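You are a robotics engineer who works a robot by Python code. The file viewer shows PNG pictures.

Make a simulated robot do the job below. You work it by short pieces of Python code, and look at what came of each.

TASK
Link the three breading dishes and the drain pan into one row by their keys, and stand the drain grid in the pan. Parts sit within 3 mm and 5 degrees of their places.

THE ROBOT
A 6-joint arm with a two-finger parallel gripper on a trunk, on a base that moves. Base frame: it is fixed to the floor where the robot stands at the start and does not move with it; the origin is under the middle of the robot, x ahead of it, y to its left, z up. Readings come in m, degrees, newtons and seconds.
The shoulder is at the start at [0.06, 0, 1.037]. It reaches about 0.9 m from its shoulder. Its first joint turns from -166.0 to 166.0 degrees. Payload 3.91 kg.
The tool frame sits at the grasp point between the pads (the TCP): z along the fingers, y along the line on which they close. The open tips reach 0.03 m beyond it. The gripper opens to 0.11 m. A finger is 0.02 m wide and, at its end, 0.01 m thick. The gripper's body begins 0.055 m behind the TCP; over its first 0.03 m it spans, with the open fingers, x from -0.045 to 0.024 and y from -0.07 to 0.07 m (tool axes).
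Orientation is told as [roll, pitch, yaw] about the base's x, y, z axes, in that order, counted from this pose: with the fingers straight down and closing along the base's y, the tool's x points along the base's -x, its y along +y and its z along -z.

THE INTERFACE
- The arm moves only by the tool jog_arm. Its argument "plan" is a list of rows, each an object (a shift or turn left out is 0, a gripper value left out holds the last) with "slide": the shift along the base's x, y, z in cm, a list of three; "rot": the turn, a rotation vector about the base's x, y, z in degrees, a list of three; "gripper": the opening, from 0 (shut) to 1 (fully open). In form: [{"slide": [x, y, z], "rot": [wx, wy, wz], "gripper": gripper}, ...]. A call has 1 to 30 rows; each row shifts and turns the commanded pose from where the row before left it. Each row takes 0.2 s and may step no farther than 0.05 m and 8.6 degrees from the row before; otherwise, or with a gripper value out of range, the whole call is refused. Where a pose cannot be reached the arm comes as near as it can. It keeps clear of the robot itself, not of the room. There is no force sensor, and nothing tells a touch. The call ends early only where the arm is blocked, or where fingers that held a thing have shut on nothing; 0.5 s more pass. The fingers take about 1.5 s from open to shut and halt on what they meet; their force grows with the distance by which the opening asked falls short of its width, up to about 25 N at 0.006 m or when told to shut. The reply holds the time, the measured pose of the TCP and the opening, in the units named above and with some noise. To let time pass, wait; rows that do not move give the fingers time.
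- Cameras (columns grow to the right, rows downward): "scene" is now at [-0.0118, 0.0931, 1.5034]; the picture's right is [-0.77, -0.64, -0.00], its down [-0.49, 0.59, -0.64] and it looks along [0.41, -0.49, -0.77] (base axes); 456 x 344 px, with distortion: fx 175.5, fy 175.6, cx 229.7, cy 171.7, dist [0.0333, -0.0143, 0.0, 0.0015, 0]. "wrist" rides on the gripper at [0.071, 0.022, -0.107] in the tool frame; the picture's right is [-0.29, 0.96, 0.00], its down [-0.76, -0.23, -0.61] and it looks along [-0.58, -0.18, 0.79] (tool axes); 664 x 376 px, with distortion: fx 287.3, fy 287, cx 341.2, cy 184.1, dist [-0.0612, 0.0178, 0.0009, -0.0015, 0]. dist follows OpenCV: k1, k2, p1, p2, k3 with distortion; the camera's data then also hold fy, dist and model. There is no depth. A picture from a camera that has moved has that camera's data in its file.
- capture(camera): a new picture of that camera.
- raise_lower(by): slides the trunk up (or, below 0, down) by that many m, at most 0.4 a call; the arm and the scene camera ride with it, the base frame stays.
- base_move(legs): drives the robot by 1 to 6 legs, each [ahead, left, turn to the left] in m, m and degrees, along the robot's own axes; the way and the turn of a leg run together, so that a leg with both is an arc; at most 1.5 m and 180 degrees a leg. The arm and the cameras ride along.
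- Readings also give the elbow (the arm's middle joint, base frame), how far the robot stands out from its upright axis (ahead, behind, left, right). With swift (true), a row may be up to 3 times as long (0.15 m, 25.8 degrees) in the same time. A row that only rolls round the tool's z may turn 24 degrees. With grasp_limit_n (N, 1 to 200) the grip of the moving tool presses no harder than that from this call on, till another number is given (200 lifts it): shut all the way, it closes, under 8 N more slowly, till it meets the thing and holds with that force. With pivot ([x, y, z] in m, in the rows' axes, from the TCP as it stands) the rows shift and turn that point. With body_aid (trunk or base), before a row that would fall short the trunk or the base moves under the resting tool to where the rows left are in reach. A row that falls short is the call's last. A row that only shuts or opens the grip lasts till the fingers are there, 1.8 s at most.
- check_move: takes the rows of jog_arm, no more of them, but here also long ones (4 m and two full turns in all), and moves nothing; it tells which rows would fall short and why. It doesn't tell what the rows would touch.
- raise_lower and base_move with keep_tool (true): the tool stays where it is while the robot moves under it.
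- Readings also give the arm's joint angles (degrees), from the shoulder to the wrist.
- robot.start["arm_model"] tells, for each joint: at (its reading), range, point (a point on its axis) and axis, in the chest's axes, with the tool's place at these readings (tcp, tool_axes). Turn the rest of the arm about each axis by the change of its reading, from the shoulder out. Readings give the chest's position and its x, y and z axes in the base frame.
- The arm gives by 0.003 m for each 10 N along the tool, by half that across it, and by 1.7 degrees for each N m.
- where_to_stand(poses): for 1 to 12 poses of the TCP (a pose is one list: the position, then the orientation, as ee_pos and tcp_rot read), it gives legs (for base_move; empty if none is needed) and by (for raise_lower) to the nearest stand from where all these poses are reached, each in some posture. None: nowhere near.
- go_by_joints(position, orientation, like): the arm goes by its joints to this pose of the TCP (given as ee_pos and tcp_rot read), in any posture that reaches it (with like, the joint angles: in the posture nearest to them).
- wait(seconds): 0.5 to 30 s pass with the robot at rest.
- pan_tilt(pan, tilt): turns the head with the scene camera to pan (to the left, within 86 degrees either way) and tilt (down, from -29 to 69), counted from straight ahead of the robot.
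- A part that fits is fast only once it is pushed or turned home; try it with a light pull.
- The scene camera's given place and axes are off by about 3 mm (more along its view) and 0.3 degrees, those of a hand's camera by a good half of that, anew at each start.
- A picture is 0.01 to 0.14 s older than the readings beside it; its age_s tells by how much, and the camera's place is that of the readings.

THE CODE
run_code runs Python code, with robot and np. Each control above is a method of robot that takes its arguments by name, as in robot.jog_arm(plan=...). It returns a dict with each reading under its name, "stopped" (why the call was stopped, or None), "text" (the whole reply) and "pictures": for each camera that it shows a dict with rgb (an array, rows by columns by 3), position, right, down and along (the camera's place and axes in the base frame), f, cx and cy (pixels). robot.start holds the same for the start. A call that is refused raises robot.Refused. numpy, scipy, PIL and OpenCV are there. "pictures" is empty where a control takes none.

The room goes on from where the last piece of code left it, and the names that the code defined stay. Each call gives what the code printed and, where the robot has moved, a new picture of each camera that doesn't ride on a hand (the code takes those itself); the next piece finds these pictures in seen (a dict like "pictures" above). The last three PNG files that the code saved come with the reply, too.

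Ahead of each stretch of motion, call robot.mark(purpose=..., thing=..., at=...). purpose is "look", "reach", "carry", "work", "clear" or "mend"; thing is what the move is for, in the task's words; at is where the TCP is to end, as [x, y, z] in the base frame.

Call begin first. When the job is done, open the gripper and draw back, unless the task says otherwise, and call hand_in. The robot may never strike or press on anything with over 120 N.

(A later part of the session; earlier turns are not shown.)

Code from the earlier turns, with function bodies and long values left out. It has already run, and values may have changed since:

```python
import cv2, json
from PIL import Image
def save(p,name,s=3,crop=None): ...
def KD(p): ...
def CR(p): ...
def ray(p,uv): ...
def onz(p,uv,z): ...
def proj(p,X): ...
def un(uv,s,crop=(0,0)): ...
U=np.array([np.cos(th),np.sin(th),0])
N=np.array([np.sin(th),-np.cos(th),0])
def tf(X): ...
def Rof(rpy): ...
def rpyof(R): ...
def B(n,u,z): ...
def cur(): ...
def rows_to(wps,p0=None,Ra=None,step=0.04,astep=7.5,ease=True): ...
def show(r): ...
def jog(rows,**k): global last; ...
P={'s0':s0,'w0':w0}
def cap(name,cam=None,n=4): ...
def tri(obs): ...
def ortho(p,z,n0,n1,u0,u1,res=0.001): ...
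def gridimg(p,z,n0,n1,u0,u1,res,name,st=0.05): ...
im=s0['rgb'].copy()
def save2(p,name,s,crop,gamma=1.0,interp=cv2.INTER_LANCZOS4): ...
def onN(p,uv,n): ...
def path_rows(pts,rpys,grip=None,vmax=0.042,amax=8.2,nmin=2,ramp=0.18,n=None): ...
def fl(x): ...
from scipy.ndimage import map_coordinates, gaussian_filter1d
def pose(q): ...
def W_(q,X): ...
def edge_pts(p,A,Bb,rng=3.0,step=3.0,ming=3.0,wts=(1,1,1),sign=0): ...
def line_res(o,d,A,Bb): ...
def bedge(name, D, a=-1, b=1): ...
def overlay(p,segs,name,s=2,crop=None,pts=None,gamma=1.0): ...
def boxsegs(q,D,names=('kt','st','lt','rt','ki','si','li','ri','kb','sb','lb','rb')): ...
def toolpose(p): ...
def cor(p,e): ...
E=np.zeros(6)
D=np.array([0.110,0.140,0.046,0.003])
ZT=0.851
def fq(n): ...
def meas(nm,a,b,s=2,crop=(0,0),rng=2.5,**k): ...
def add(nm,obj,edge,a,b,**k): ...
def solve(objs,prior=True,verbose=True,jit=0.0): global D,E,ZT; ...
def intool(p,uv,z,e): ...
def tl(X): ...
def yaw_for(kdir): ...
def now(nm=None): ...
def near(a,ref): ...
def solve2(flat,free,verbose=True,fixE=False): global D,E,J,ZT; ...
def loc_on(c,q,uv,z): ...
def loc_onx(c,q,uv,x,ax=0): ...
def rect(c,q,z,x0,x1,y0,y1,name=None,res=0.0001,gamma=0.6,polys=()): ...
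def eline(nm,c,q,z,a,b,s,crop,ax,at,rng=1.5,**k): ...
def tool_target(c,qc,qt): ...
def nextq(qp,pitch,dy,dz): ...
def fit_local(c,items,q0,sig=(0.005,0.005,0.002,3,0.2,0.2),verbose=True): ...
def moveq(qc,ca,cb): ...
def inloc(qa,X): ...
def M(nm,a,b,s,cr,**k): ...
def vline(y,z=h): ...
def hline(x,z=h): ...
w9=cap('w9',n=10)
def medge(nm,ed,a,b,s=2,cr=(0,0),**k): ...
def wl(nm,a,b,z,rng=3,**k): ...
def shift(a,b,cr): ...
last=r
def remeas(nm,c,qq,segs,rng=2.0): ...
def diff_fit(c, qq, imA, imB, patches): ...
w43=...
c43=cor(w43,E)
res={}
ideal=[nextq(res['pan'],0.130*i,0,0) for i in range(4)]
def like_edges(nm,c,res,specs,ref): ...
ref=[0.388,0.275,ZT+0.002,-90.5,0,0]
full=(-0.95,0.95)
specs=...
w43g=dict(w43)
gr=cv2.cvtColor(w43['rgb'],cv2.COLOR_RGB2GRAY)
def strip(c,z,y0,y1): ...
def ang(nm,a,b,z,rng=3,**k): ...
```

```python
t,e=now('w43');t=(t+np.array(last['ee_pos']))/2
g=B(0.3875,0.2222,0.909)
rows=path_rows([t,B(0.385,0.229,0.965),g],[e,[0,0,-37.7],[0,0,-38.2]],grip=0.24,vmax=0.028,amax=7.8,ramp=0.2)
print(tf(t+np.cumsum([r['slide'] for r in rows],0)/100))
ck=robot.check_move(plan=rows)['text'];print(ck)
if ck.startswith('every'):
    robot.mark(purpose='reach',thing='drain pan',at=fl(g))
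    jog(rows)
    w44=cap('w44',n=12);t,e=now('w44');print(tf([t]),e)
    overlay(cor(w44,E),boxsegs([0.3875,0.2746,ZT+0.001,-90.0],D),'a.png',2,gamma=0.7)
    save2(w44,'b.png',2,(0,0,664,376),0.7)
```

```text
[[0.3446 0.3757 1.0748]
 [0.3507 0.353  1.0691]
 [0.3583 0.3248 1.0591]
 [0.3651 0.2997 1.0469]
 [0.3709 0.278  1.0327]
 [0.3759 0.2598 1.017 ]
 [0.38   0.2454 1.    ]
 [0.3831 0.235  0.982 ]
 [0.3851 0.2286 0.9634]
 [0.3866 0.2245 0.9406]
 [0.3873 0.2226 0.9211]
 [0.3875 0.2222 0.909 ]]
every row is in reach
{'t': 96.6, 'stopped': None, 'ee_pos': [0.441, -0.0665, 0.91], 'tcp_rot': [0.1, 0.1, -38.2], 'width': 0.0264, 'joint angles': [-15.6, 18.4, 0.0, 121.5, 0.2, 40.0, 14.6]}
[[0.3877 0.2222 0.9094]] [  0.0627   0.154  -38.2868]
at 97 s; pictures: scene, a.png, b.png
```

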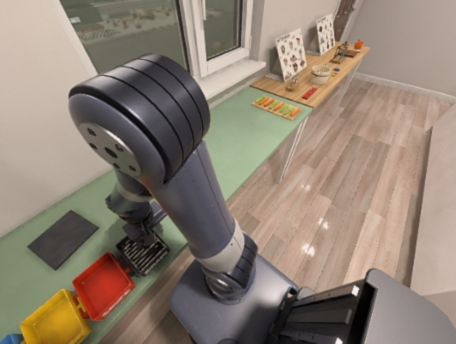

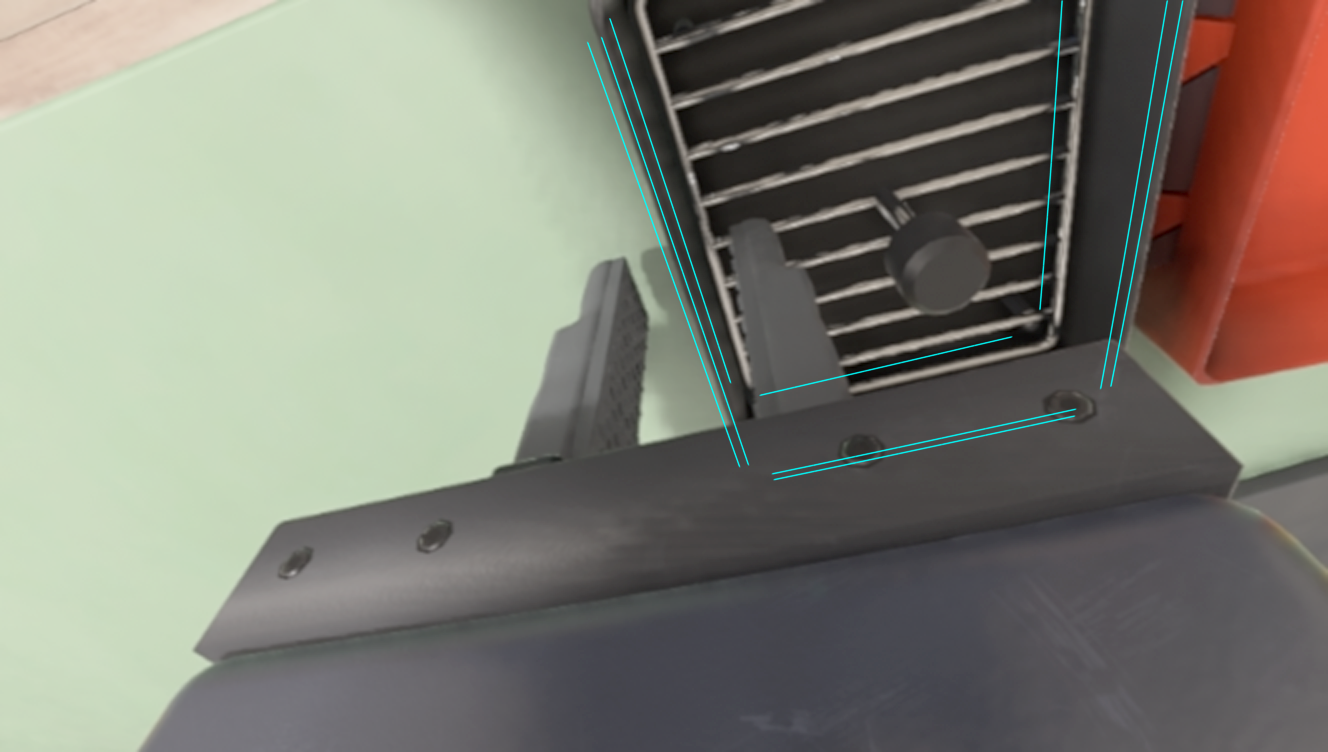

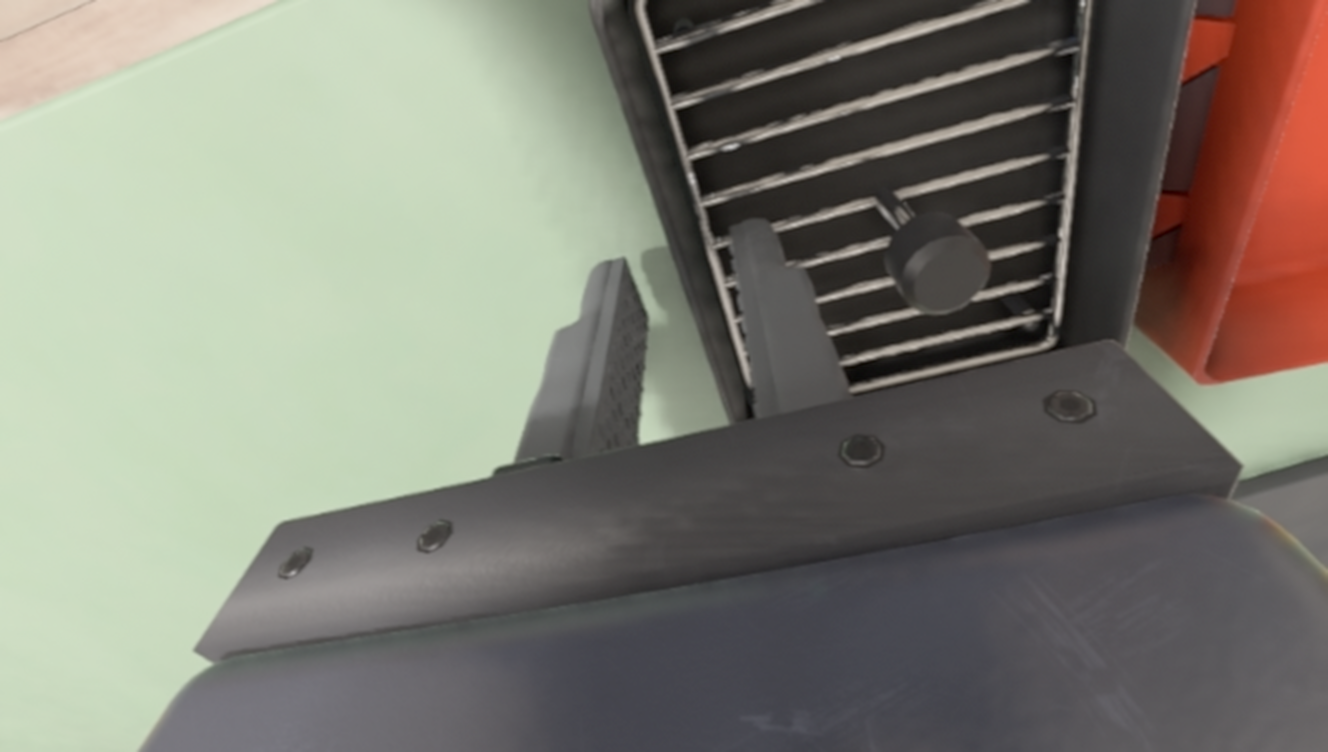

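```python
def ang2(nm,a,b,z,rng=3,**k):
    pts=meas(nm,a,b,rng=rng,ming=1.0,**k)
    if len(pts)<4: return None
    X=tf(onz(cor(P[nm],E),pts,z))[:,:2];m=X.mean(0);u_,s_,v=np.linalg.svd(X-m)
    an=np.degrees(np.arctan2(v[0][1],v[0][0]));return np.r_[m,(an+45)%90-45,len(pts),s_[1]/np.sqrt(len(pts))*1000]
def rep(nm):
    print(nm,'edge',ang2(nm,[10,118],[260,8],0.85,rng=5))
    print('  pan kt',ang2(nm,[598,45],[728,415],0.895,rng=5),'pan st',ang2(nm,[1194,10],[1137,305],0.895,rng=5,wts=(1,-1,0),sign=-1))
    print('  red ki',ang2(nm,[1322,10],[1215,350],0.895,rng=5,sign=-1),'red lt',ang2(nm,[1220,383],[1320,366],0.895,rng=6))
rep('w44')
robot.mark(purpose='work',thing='drain pan',at=fl(g-N*0.0024))
jog([{'gripper':0.0}]+[{'slide':fl((-N*0.25+U*0.03)*k),'rot':[0,0,-1.15*k]} for k in (0.3,0.4,0.3)])
w45=cap('w45',n=12);t,e=now('w45');print(tf([t]),e);rep('w45')
save2(w45,'a.png',2,(0,0,664,376),0.7)
```

```text
w44 edge [ 0.2977  0.1012  0.6373 47.      0.1793]
  pan kt [ 0.3726  0.222  -0.3643 98.      0.0666] pan st [ 0.3821  0.3312 -0.4671 40.      0.1381]
  red ki [ 0.3946  0.3535  0.6347 34.      0.173 ] red lt [ 0.4569  0.3734 -1.4539 25.      0.0688]
{'t': 98.1, 'stopped': None, 'ee_pos': [0.4414, -0.0647, 0.9102], 'tcp_rot': [0.3, -0.1, -39.1], 'width': 0.0029, 'joint angles': [-15.8, 18.1, 0.0, 122.0, 0.2, 39.7, 15.8]}
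[[0.3862 0.2217 0.9091]] [  0.1937  -0.1957 -39.2118]
w45 edge [ 0.2968  0.1178 -0.9222 32.      0.1303]
  pan kt [ 0.3502  0.2209 -0.7352 55.      0.0604] pan st [ 0.3796  0.3296 -0.5191 46.      0.1467]
  red ki [ 0.3916  0.3532 -1.6508 73.      0.1208] red lt [ 0.457   0.3717 -1.7612 25.      0.0685]
at 98 s; pictures: scene, a.png
```

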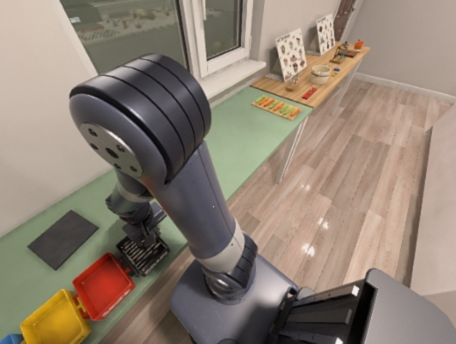

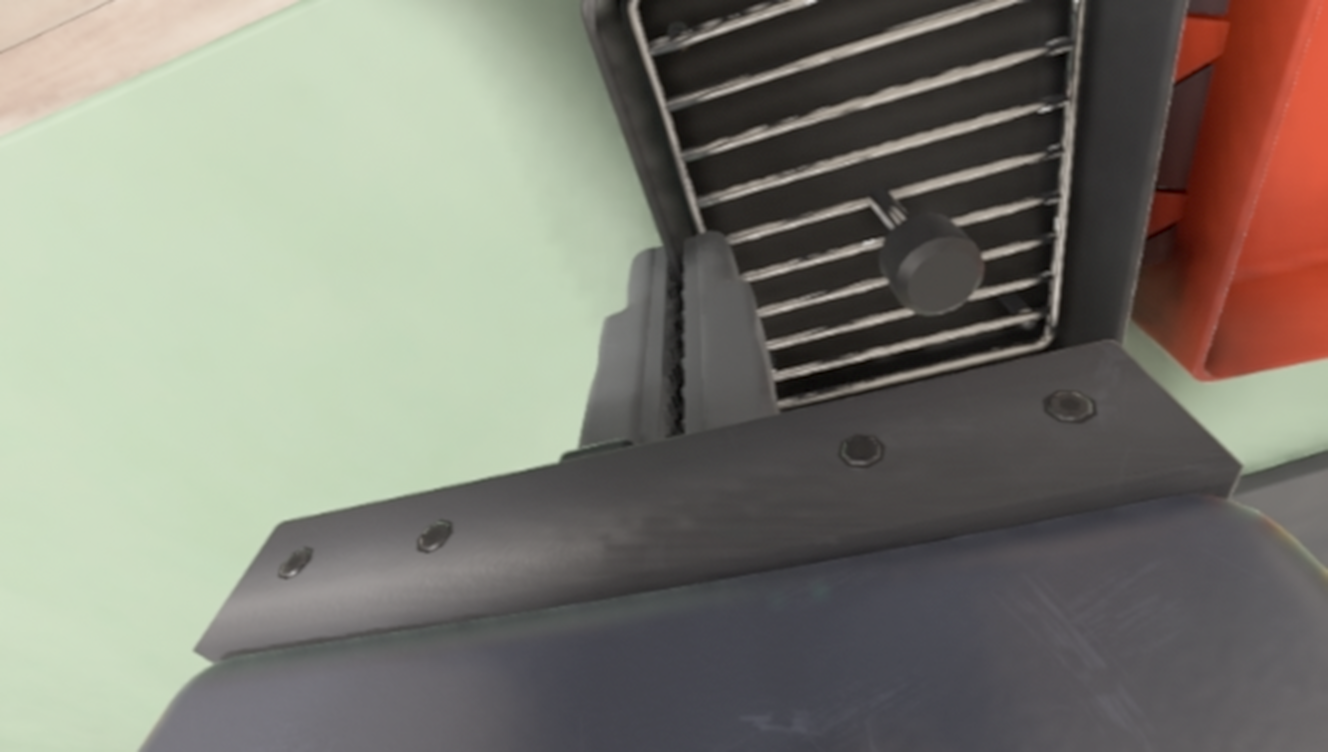

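```python
def stripN(nm,z,u0,u1,n0=0.33,n1=0.46):
    c=cor(P[nm],E);ns=np.arange(n0,n1,0.0001);us=np.arange(u1,u0,-0.0001);nn,uu=np.meshgrid(ns,us)
    X=nn[...,None]*N+uu[...,None]*U+np.array([0,0,z]);uvv=proj(c,X.reshape(-1,3)).astype(np.float32)
    return cv2.remap(c['rgb'].astype(np.float32),uvv[:,0].reshape(nn.shape),uvv[:,1].reshape(nn.shape),cv2.INTER_CUBIC)
def slope(im,c0,c1,r0,r1):
    # angle of the line pattern inside a window, by profile matching
    cols=np.linspace(c0,c1,9).astype(int);pr=[gaussian_filter1d(im[:,a:b].mean(1),4,axis=0,order=1) for a,b in zip(cols[:-1],cols[1:])]
    ref_=np.mean(pr,0);off=[]
    for it_ in range(2):
        off=[]
        for p_ in pr:
            sc=[(np.roll(p_,-k,0)[r0:r1]*ref_[r0:r1]).sum() for k in range(-20,21)];j=int(np.clip(np.argmax(sc),1,39));off.append(j-20+0.5*(sc[j-1]-sc[j+1])/(sc[j-1]-2*sc[j]+sc[j+1]))
        ref_=np.mean([np.roll(p_,-int(round(o)),0) for p_,o in zip(pr,off)],0)
    x=(cols[:-1]+cols[1:])/2;pf=np.polyfit(x,off,1);return round(-np.degrees(pf[0]),2),round(np.std(off-np.polyval(pf,x))/10,2)
def kink(nm):
    im=stripN(nm,0.895,0.32,0.362);im2=stripN(nm,0.895,0.212,0.23);im3=stripN(nm,0.869,0.315,0.335);im4=stripN(nm,0.877,0.34,0.36)
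    print(nm,'red rim',slope(im,60,1150,60,130),'pan st',slope(im,60,1100,290,350),'pan kt',slope(im2,0,440,60,120),'grid',slope(im3,0,1100,50,150),'red wall foot',slope(im4,450,750,50,130))
    return im
ims=[kink(n) for n in ('w44','w45')]
im=np.vstack(ims);im=(255*np.clip(im/255,0,1)**0.6).astype(np.uint8);im[::50,::10]=(0,255,255);Image.fromarray(im).save('a.png')
for nm,a,b,sa,sb in (('w44',[10,117],[260,7],[1245,481],[1320,456]),('w45',[10,133],[280,11],[1248,475],[1320,452])):
    print(nm,ang2(nm,a,b,0.85,rng=2.5,wts=(1,-1,0),sign=-1),ang2(nm,sa,sb,0.852,rng=2.5))
```

```text
code70:13: RuntimeWarning: invalid value encountered in scalar divide
  sc=[(np.roll(p_,-k,0)[r0:r1]*ref_[r0:r1]).sum() for k in range(-20,21)];j=int(np.clip(np.argmax(sc),1,39));off.append(j-20+0.5*(sc[j-1]-sc[j+1])/(sc[j-1]-2*sc[j]+sc[j+1]))
Traceback (most recent call last):
  File "code70", line 20, in <module>
    ims=[kink(n) for n in ('w44','w45')]
         ~~~~^^^
  File "code70", line 18, in kink
    print(nm,'red rim',slope(im,60,1150,60,130),'pan st',slope(im,60,1100,290,350),'pan kt',slope(im2,0,440,60,120),'grid',slope(im3,0,1100,50,150),'red wall foot',slope(im4,450,750,50,130))
                       ~~~~~^^^^^^^^^^^^^^^^^^^
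  File "code70", line 14, in slope
    ref_=np.mean([np.roll(p_,-int(round(o)),0) for p_,o in zip(pr,off)],0)
                                  ~~~~~^^^
ValueError: cannot convert float NaN to integer
at 98 s; pictures: none, as the robot has not moved
```

```python
def kink(nm):
    im=stripN(nm,0.895,0.32,0.362);im2=stripN(nm,0.895,0.212,0.23);im3=stripN(nm,0.869,0.315,0.335)
    print(nm,'red rim',slope(im,330,1150,60,130),'pan st',slope(im,260,1100,290,350),'pan kt',slope(im2,0,440,60,120),'grid',slope(im3,260,1100,50,150))
    return im
ims=[kink(n) for n in ('w44','w45')]
im=np.vstack(ims);im=(255*np.clip(im/255,0,1)**0.6).astype(np.uint8);im[::50,::10]=(0,255,255);Image.fromarray(im).save('a.png')
for nm,a,b,sa,sb in (('w44',[10,117],[260,7],[1245,481],[1320,456]),('w45',[10,133],[280,11],[1248,475],[1320,452])):
    print(nm,ang2(nm,a,b,0.85,rng=2.5,wts=(1,-1,0),sign=-1),ang2(nm,sa,sb,0.852,rng=2.5))
```

```text
w44 red rim (np.float64(-1.28), np.float64(0.08)) pan st (np.float64(0.06), np.float64(0.17)) pan kt (np.float64(-0.47), np.float64(0.02)) grid (np.float64(-0.02), np.float64(0.14))
w45 red rim (np.float64(-1.13), np.float64(0.14)) pan st (np.float64(-0.18), np.float64(0.23)) pan kt (np.float64(-0.79), np.float64(0.02)) grid (np.float64(-0.48), np.float64(0.1))
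w44 [ 0.2974  0.0963 -0.3246 68.      0.0553] [ 0.569   0.4436 11.7987 19.      0.1393]
w45 [ 0.2969  0.0992 -0.4566 74.      0.0551] [ 0.5699  0.4414 11.4861 18.      0.164 ]
at 98 s; pictures: a.png
```

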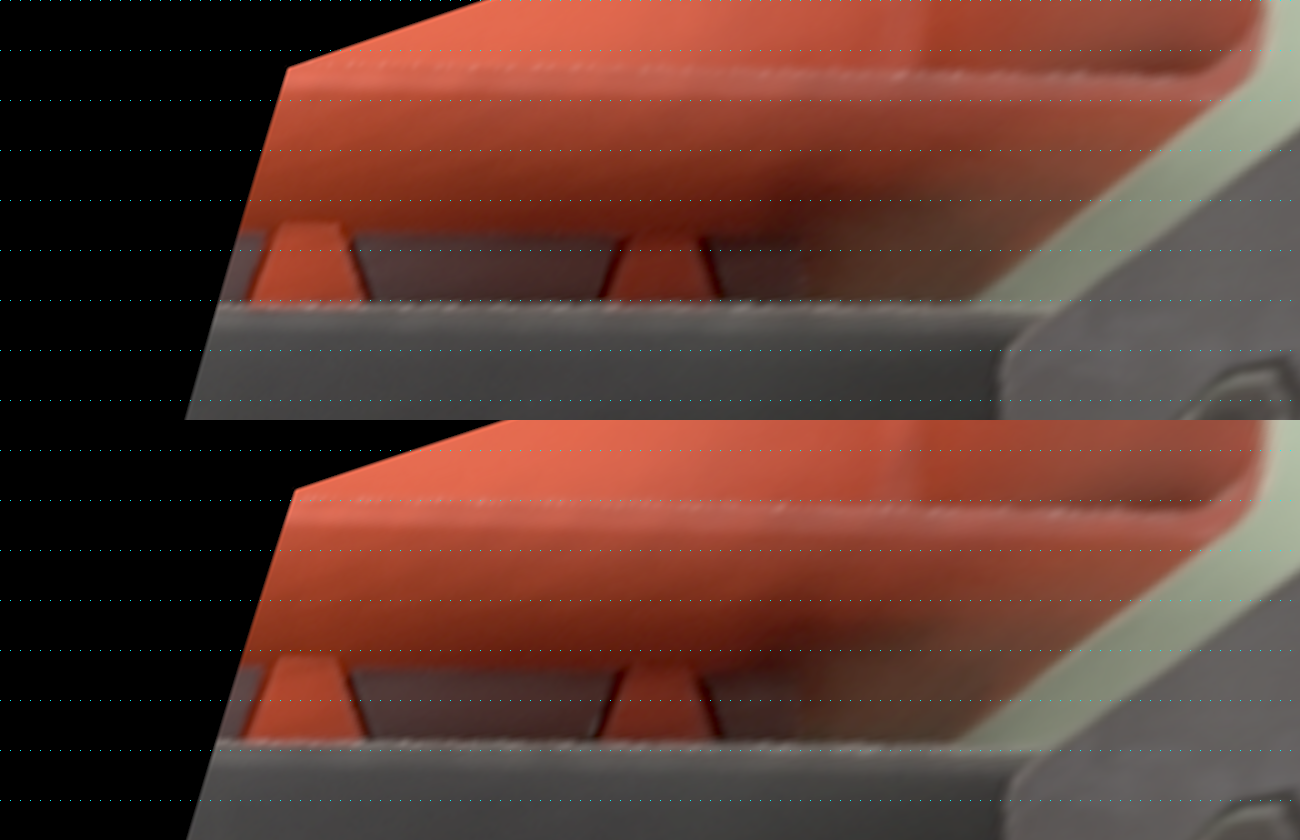

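```python
t,e=now('w45')
robot.mark(purpose='clear',thing='drain pan',at=fl(t+[0,0,0.05]))
jog([{'gripper':0.25}])
w46=cap('w46',n=8);t,e=now('w46');t=(t+np.array(last['ee_pos']))/2;print(tf([t]),e);kink('w46')
g=B(0.3255,0.666,0.897)
rows=path_rows([t,t+[0,0,0.052],B(0.36,0.44,0.985),B(0.327,0.659,0.955),g],[e,[0,0,e[2]+1.5],[0,0,6],[0,0,49.5],[0,0,51.0]],vmax=0.034,amax=7.8,ramp=0.18)
for r_ in rows[6:]: r_['gripper']=0.3
print(tf(t+np.cumsum([r['slide'] for r in rows],0)/100)[[0,1,2,3,4,5,-5,-4,-3,-2,-1]])
ck=robot.check_move(plan=rows)['text'];print(ck)
if ck.startswith('every'):
    robot.mark(purpose='reach',thing='blue breading dish',at=fl(g))
    jog(rows)
    w47=cap('w47',n=12);t,e=now('w47');print(tf([t]),e)
    save2(w46,'a.png',2,(0,0,664,376),0.7);save2(w47,'b.png',2,(0,0,664,376),0.8)
```

```text
{'t': 99.1, 'stopped': None, 'ee_pos': [0.4393, -0.0644, 0.9101], 'tcp_rot': [0.1, -0.3, -39.7], 'width': 0.0278, 'joint angles': [-15.9, 18.1, 0.0, 122.1, 0.1, 39.5, 16.4]}
[[0.3847 0.2212 0.9099]] [  0.1111  -0.0963 -39.7196]
w46 red rim (np.float64(-1.52), np.float64(0.05)) pan st (np.float64(-0.36), np.float64(0.2)) pan kt (np.float64(-0.93), np.float64(0.03)) grid (np.float64(-0.6), np.float64(0.12))
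[[0.3847 0.2212 0.9238]
 [0.3847 0.2212 0.9438]
 [0.3847 0.2212 0.961 ]
 [0.3842 0.2259 0.9669]
 [0.3824 0.2429 0.9721]
 [0.3795 0.2695 0.9764]
 [0.328  0.6539 0.9595]
 [0.3266 0.6607 0.9506]
 [0.3259 0.6641 0.9306]
 [0.3256 0.6656 0.9107]
 [0.3255 0.666  0.897 ]]
every row is in reach
{'t': 103.9, 'stopped': None, 'ee_pos': [0.6689, 0.3204, 0.8958], 'tcp_rot': [0.0, 0.0, 50.9], 'width': 0.0328, 'joint angles': [-68.7, 52.6, 0.0, 64.7, 0.0, 62.6, -21.2]}
[[0.3264 0.6659 0.8945]] [-0.1097  0.024  50.7556]
at 104 s; pictures: scene, a.png, b.png
```

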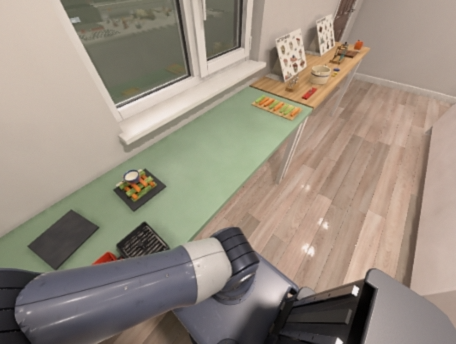

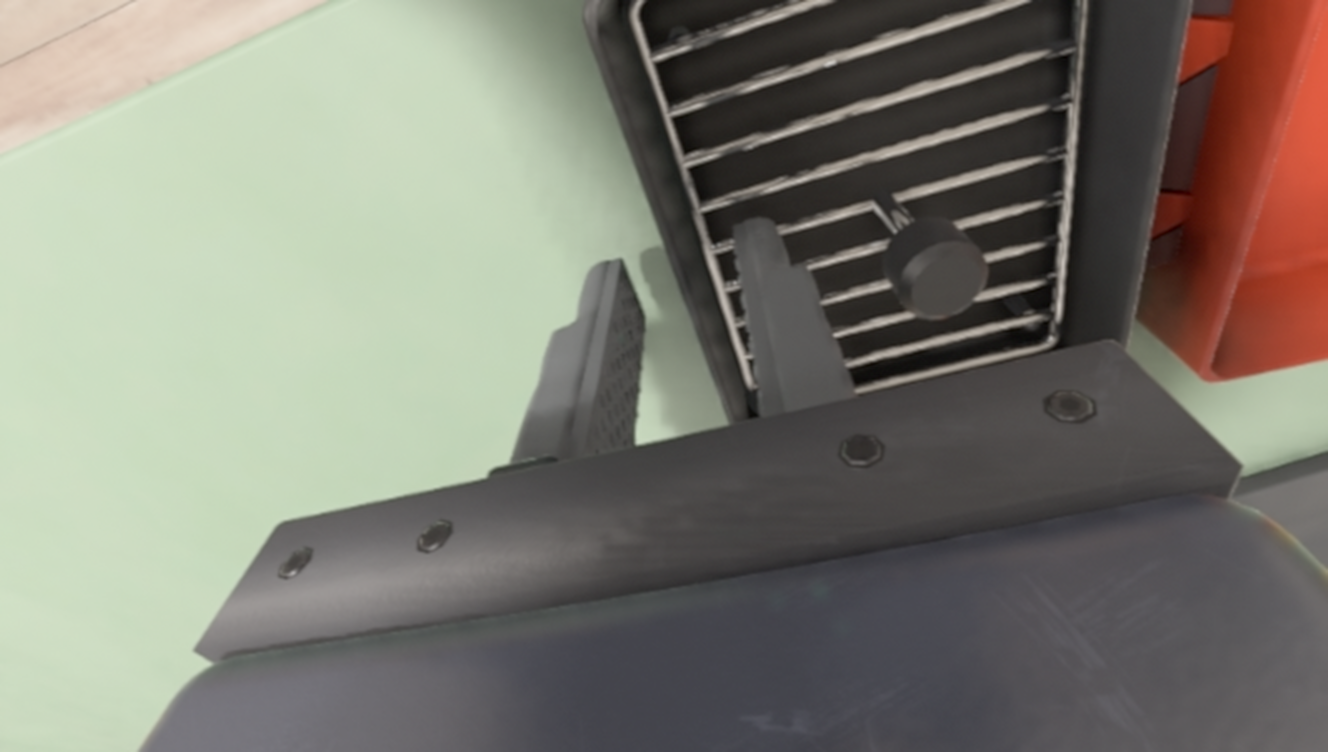

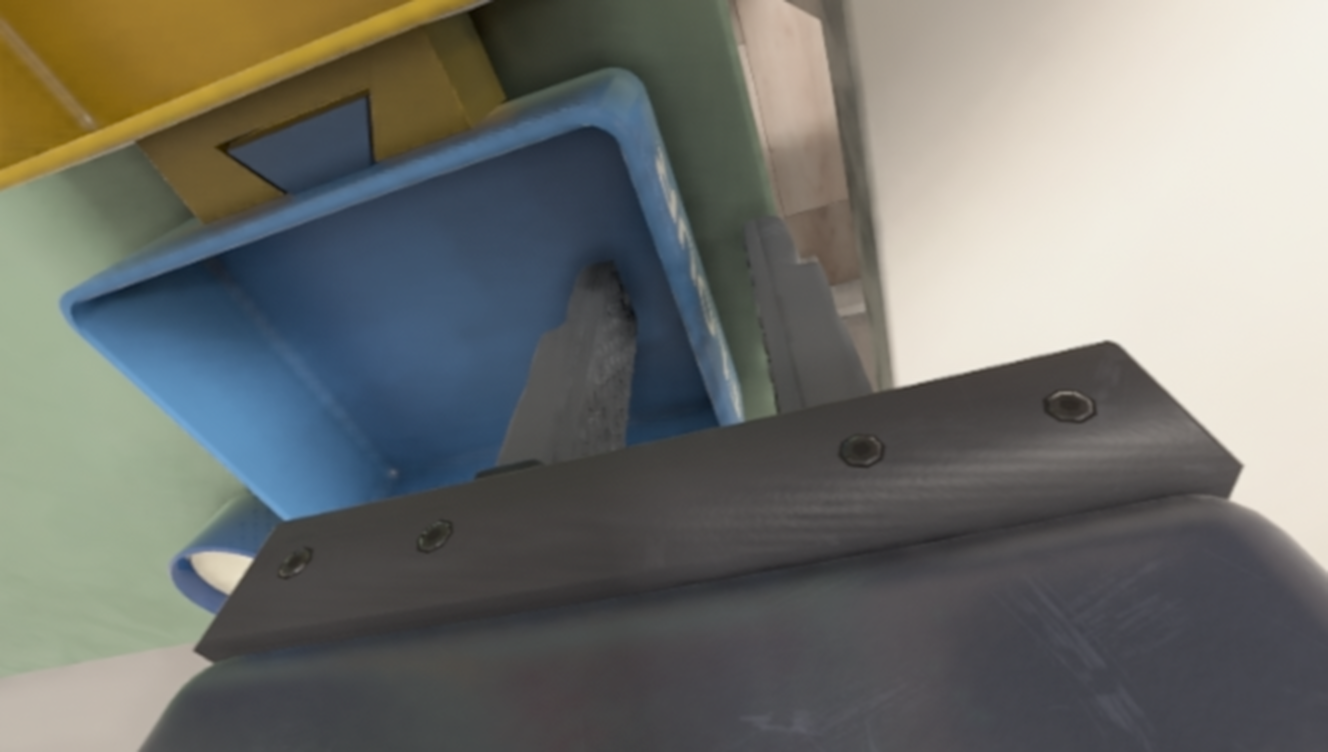

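```python
print('w46',ang2('w46',[10,153],[320,10],0.85,rng=2.5,wts=(1,-1,0),sign=-1),ang2('w46',[1248,475],[1320,452],0.852,rng=2.5))
def lineNU(nm,a,b,z,**k):
    pts=meas(nm,a,b,ming=0.5,**k);X=tf(onz(cor(P[nm],E),pts,z));return X
def offs(nm,te,top,farend,ri,lt):
    T=lineNU(nm,*te,0.85,rng=3,wts=(1,-1,0),sign=-1);pf=np.polyfit(T[:,1],T[:,0],1);o=[]
    for n,seg,z in (('block near',top,0.877),('block far',farend,0.877),('near rim',ri,0.894),('far rim',lt,0.894)):
        X=lineNU(nm,*seg,z,rng=3);d=(X[:,0]-np.polyval(pf,X[:,1]))*1000;o.append('%s %.1f (U %.3f n%d)'%(n,d.mean(),X[:,1].mean(),len(d)))
    print(nm,'edge %.4f %.2f n%d'%(T[:,0].mean(),-np.degrees(pf[0]),len(T)),o)
offs('w9',([701,6],[800,400]),([426,30],[464,112]),([142,146],[200,213]),([618,155],[644,232]),([74,324],[230,470]))
offs('w21',([710,6],[806,400]),([414,24],[455,112]),([126,138],[186,210]),([612,150],[642,232]),([58,326],[220,472]))
offs('w47',([731,6],[780,210]),([430,34],[468,122]),([140,148],[200,220]),([624,160],[650,235]),([76,334],[235,480]))
save2(w47,'a.png',5,(200,0,420,130),0.7);save2(w9,'b.png',5,(200,0,420,130),0.7)
```

```text
w46 [ 0.2966  0.0914 -0.3514 66.      0.0617] [ 0.5709  0.4399 11.8047 18.      0.1361]
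w9 edge 0.3003 -0.16 n83 ['block near 53.0 (U 0.341 n22)', 'block far 125.1 (U 0.341 n22)', 'near rim 22.5 (U 0.371 n20)', 'far rim 160.1 (U 0.385 n53)']
w21 edge 0.3002 -0.09 n95 ['block near 55.0 (U 0.471 n17)', 'block far 127.0 (U 0.471 n21)', 'near rim 23.9 (U 0.503 n21)', 'far rim 163.2 (U 0.515 n54)']
w47 edge 0.2997 -0.39 n42 ['block near 57.5 (U 0.602 n20)', 'block far 130.1 (U 0.601 n19)', 'near rim 26.7 (U 0.632 n19)', 'far rim 164.4 (U 0.646 n53)']
at 104 s; pictures: a.png, b.png
```

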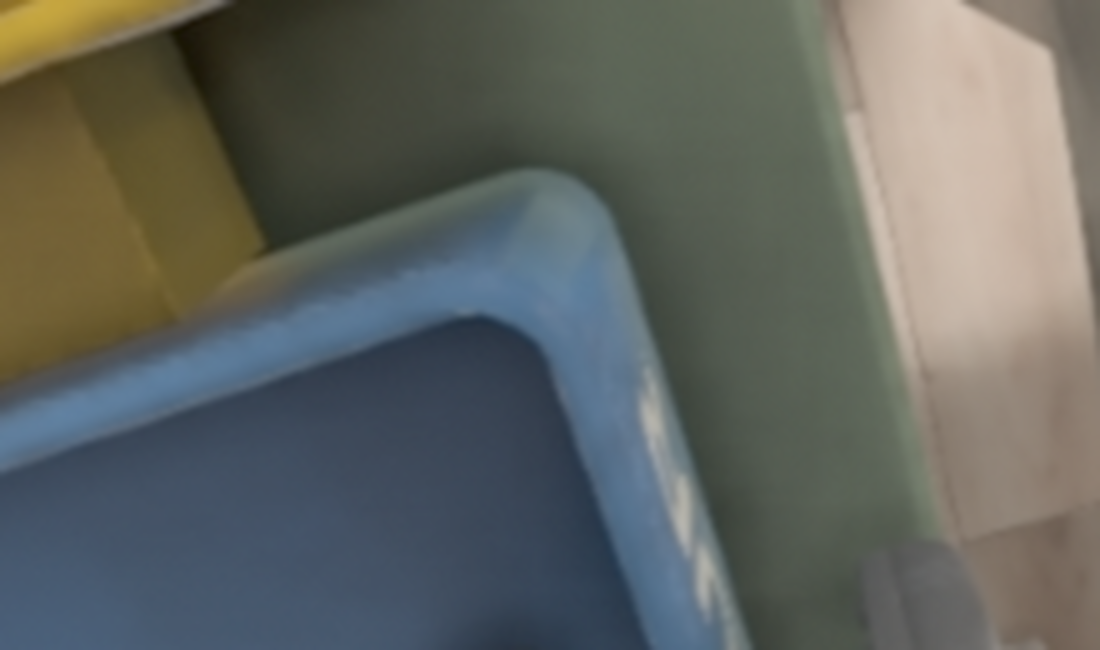

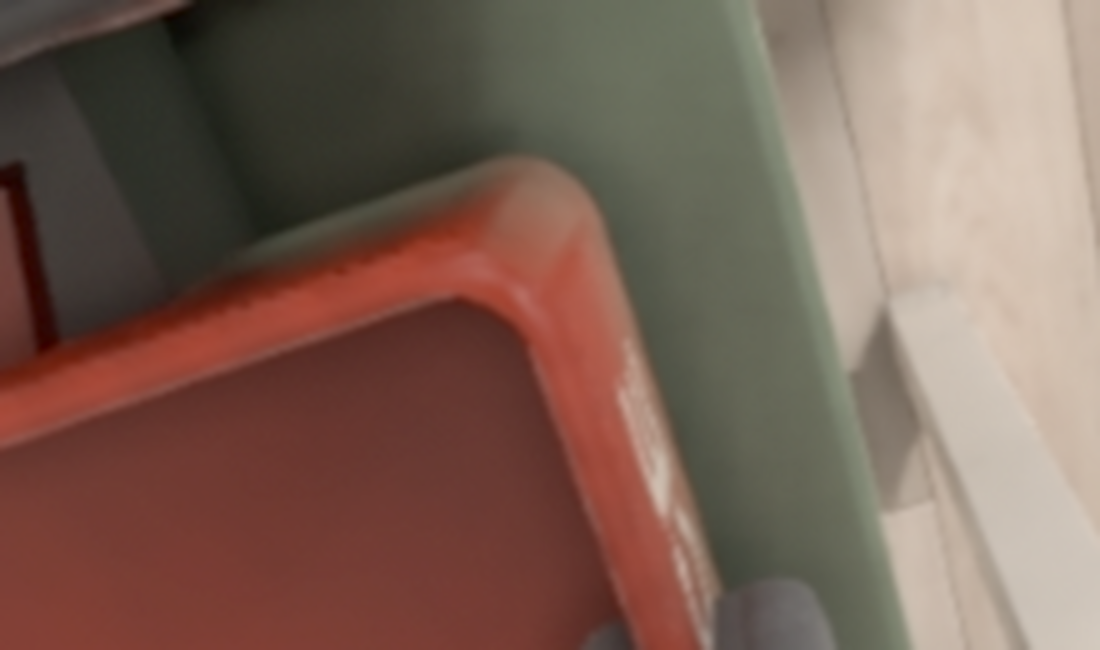

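```python
for nm,te,kt,st in (('w44',([10,117],[260,7]),([598,45],[728,415]),([1194,10],[1137,305])),('w46',([10,153],[320,10]),([590,45],[728,415]),([1192,10],[1140,305]))):
    print(nm,'edge',ang2(nm,*te,0.85,rng=2.5,wts=(1,-1,0),sign=-1),'\n   kt',ang2(nm,*kt,0.895,rng=3),'\n   st',ang2(nm,*st,0.895,rng=3,wts=(1,-1,0),sign=-1),'\n   red lt',ang2(nm,[1222,382],[1320,365],0.895,rng=4))
qq=[0.3875,0.2746,ZT+0.001,-90.0]
a=rect(cor(w44,E),qq,0.0413,-0.09,0.06,-0.075,0.075,res=0.00025);b=rect(cor(w46,E),qq,0.0413,-0.09,0.06,-0.075,0.075,res=0.00025)
Image.fromarray(np.hstack([a,b])).save('a.png')
```

```text
w44 edge [ 0.2974  0.0963 -0.3246 68.      0.0553] 
   kt [ 0.3726  0.222  -0.3643 98.      0.0666] 
   st [ 0.3821  0.3312 -0.4671 40.      0.1381] 
   red lt [ 0.4569  0.3737 -1.4557 24.      0.0612]
w46 edge [ 0.2966  0.0914 -0.3514 66.      0.0617] 
   kt [ 0.3693  0.2204 -0.8886 98.      0.0569] 
   st [ 0.3766  0.3307 -0.6341 33.      0.1359] 
   red lt [ 0.4575  0.3717 -1.5787 24.      0.0815]
at 104 s; pictures: a.png
```

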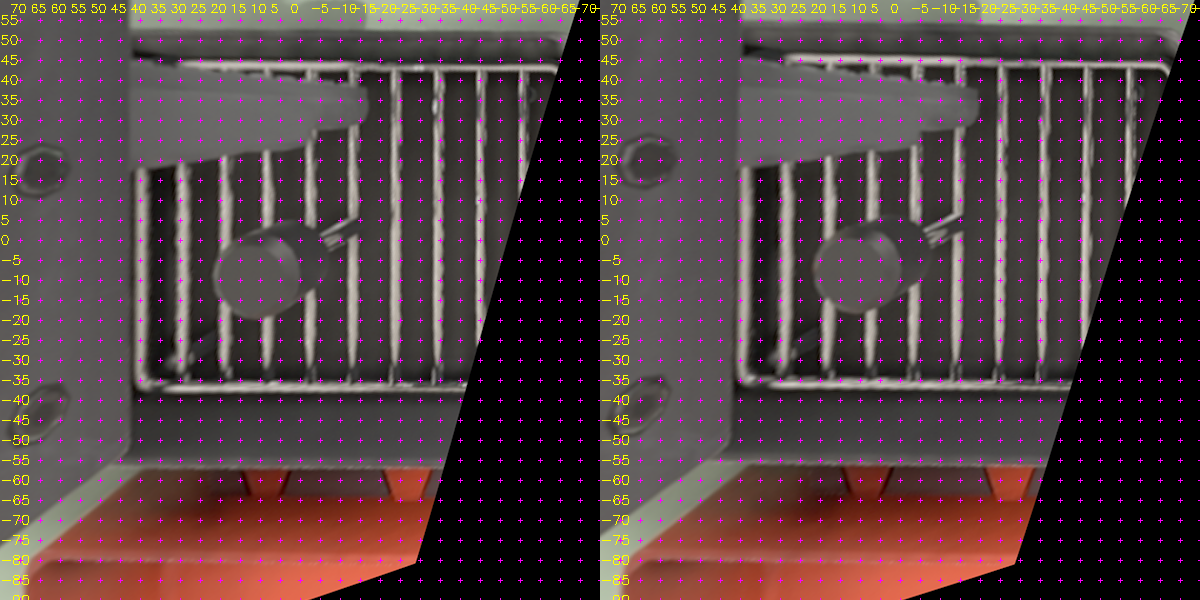

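```python
robot.mark(purpose='work',thing='blue breading dish',at=fl(g-N*0.004))
jog([{'gripper':0.0}]+[{'slide':fl((-N*0.42-U*0.03)*k+[0,0,z]),'rot':[0,0,0.6*k]} for k,z in ((0.2,0.1),(0.3,0),(0.3,0),(0.2,0))]+[{}])
w48=cap('w48',n=12);t,e=now('w48');print(tf([t]),e)
save2(w48,'a.png',2,(0,0,664,376),0.8)
```

```text
{'t': 105.7, 'stopped': None, 'ee_pos': [0.6649, 0.3241, 0.8971], 'tcp_rot': [0.3, 0.2, 51.6], 'width': 0.0026, 'joint angles': [-69.0, 52.5, 0.0, 64.8, 0.2, 62.9, -21.8]}
[[0.3214 0.6652 0.8955]] [ 0.2659  0.1022 51.7578]
at 106 s; pictures: scene, a.png
```

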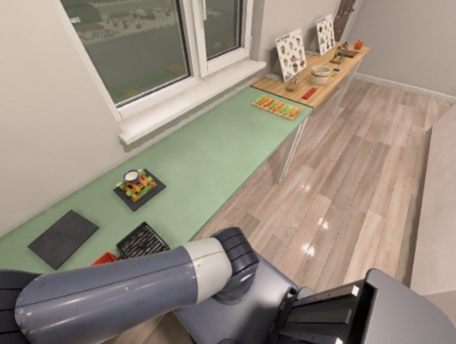

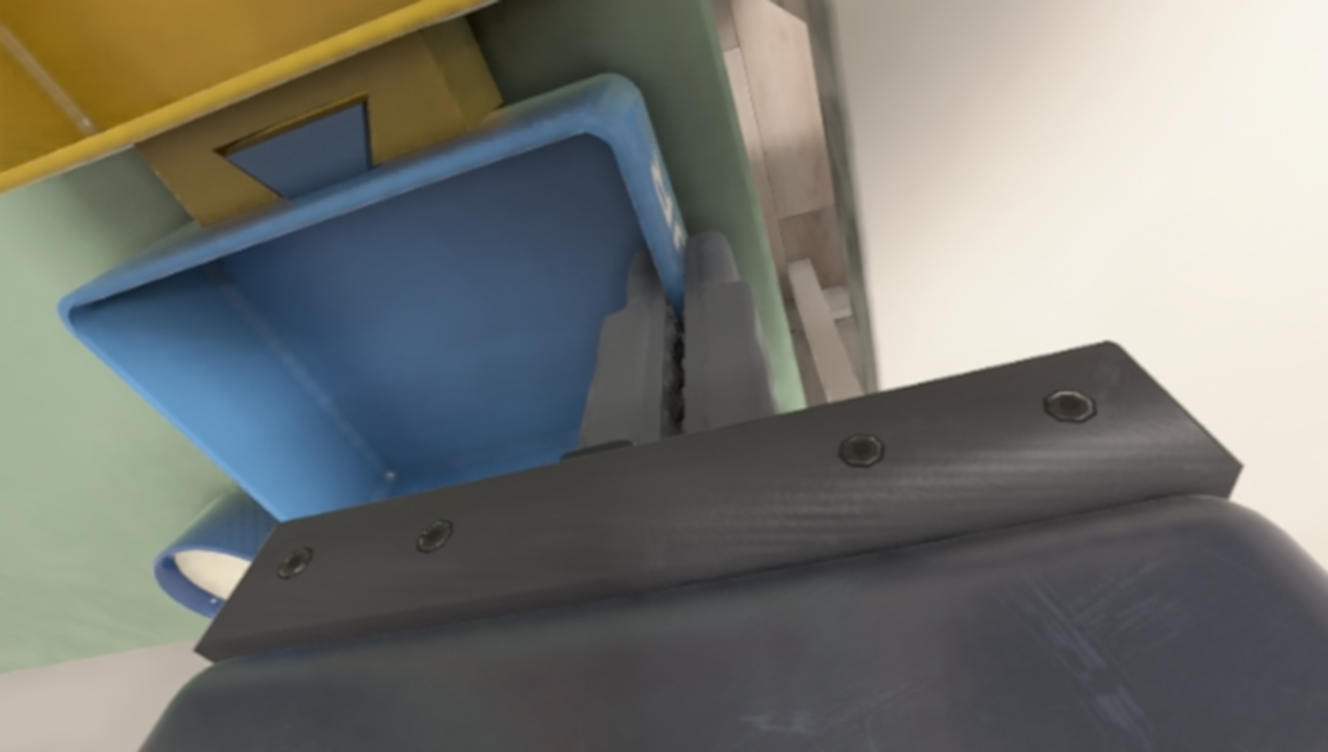

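```python
offs('w48',([713,6],[803,400]),([422,38],[466,126]),([138,150],[198,222]),([617,162],[644,235]),([72,336],[232,480]))
save2(w48,'a.png',6,(50,0,270,130),0.7);save2(w47,'b.png',6,(50,0,270,130),0.7)
```

```text
w48 edge 0.2986 0.16 n90 ['block near 55.5 (U 0.602 n18)', 'block far 128.0 (U 0.602 n21)', 'near rim 24.8 (U 0.632 n19)', 'far rim 162.5 (U 0.648 n53)']
at 106 s; pictures: a.png, b.png
```

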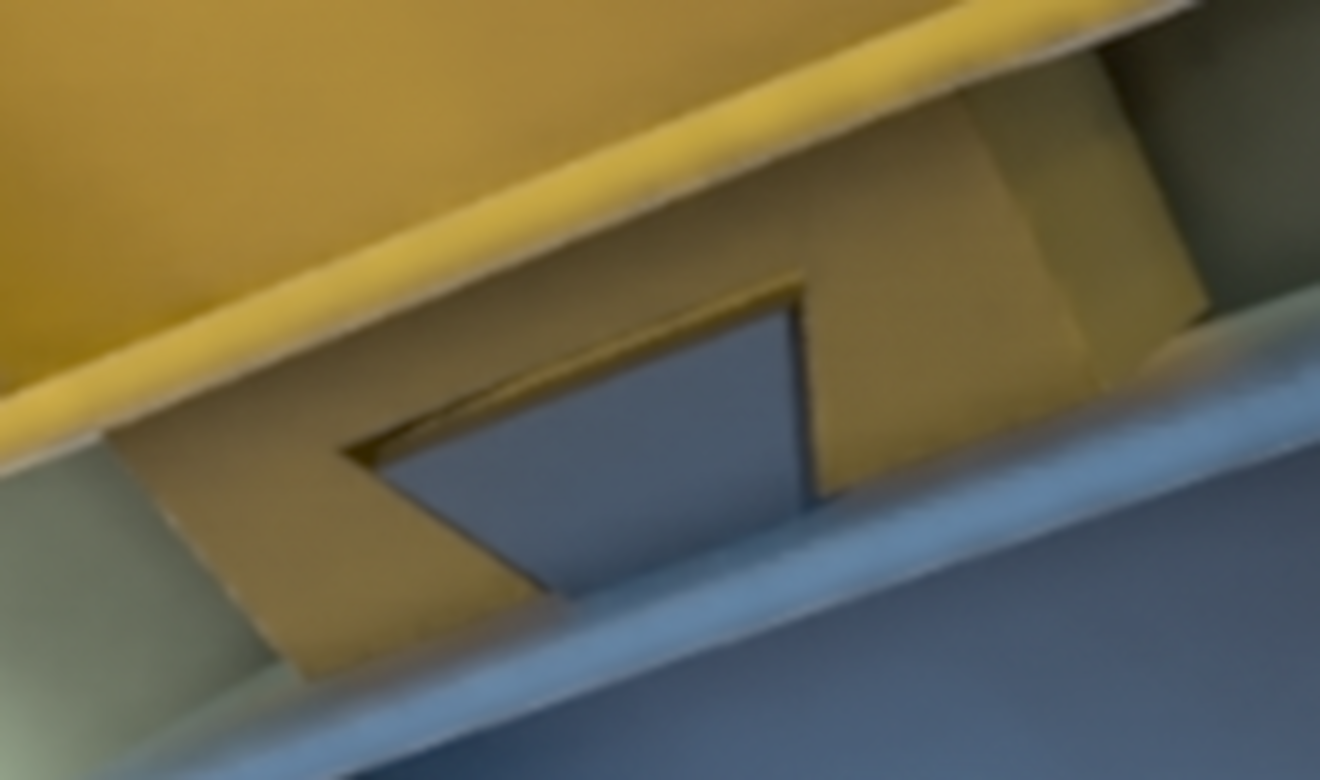

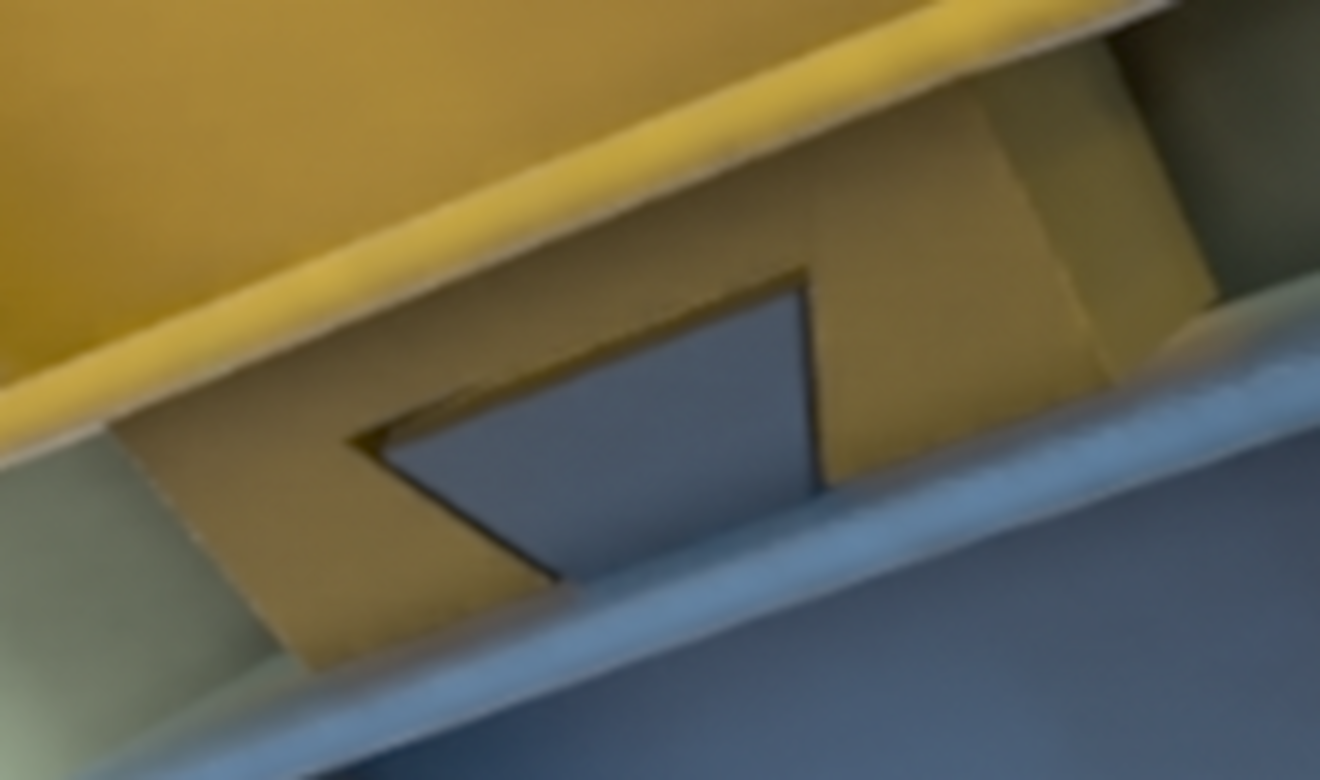

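```python
jog([{'slide':fl((-N*0.05-U*0.2)*k+[0,0,-0.04])} for k in (0.5,0.5)]+[{}])
end=B(0.34,0.45,1.08)
robot.mark(purpose='clear',thing='blue breading dish',at=fl(end))
jog([{'gripper':0.33}])
w49=cap('w49',n=12);t,e=now('w49');t=(t+np.array(last['ee_pos']))/2;print(tf([t]),e)
save2(w49,'a.png',2,(0,0,664,376),0.8);save2(w49,'b.png',6,(50,0,270,130),0.7)
```

```text
{'t': 106.5, 'stopped': None, 'ee_pos': [0.6626, 0.3229, 0.896], 'tcp_rot': [0.2, 0.1, 51.9], 'width': 0.0026, 'joint angles': [-69.1, 52.1, 0.0, 65.4, 0.2, 62.5, -22.0]}
{'t': 107.7, 'stopped': None, 'ee_pos': [0.6623, 0.3224, 0.8963], 'tcp_rot': [0.2, 0.2, 51.9], 'width': 0.0365, 'joint angles': [-69.1, 52.1, 0.0, 65.4, 0.2, 62.6, -22.0]}
[[0.3217 0.6627 0.8956]] [ 0.2251  0.1315 51.8957]
at 108 s; pictures: scene, a.png, b.png
```

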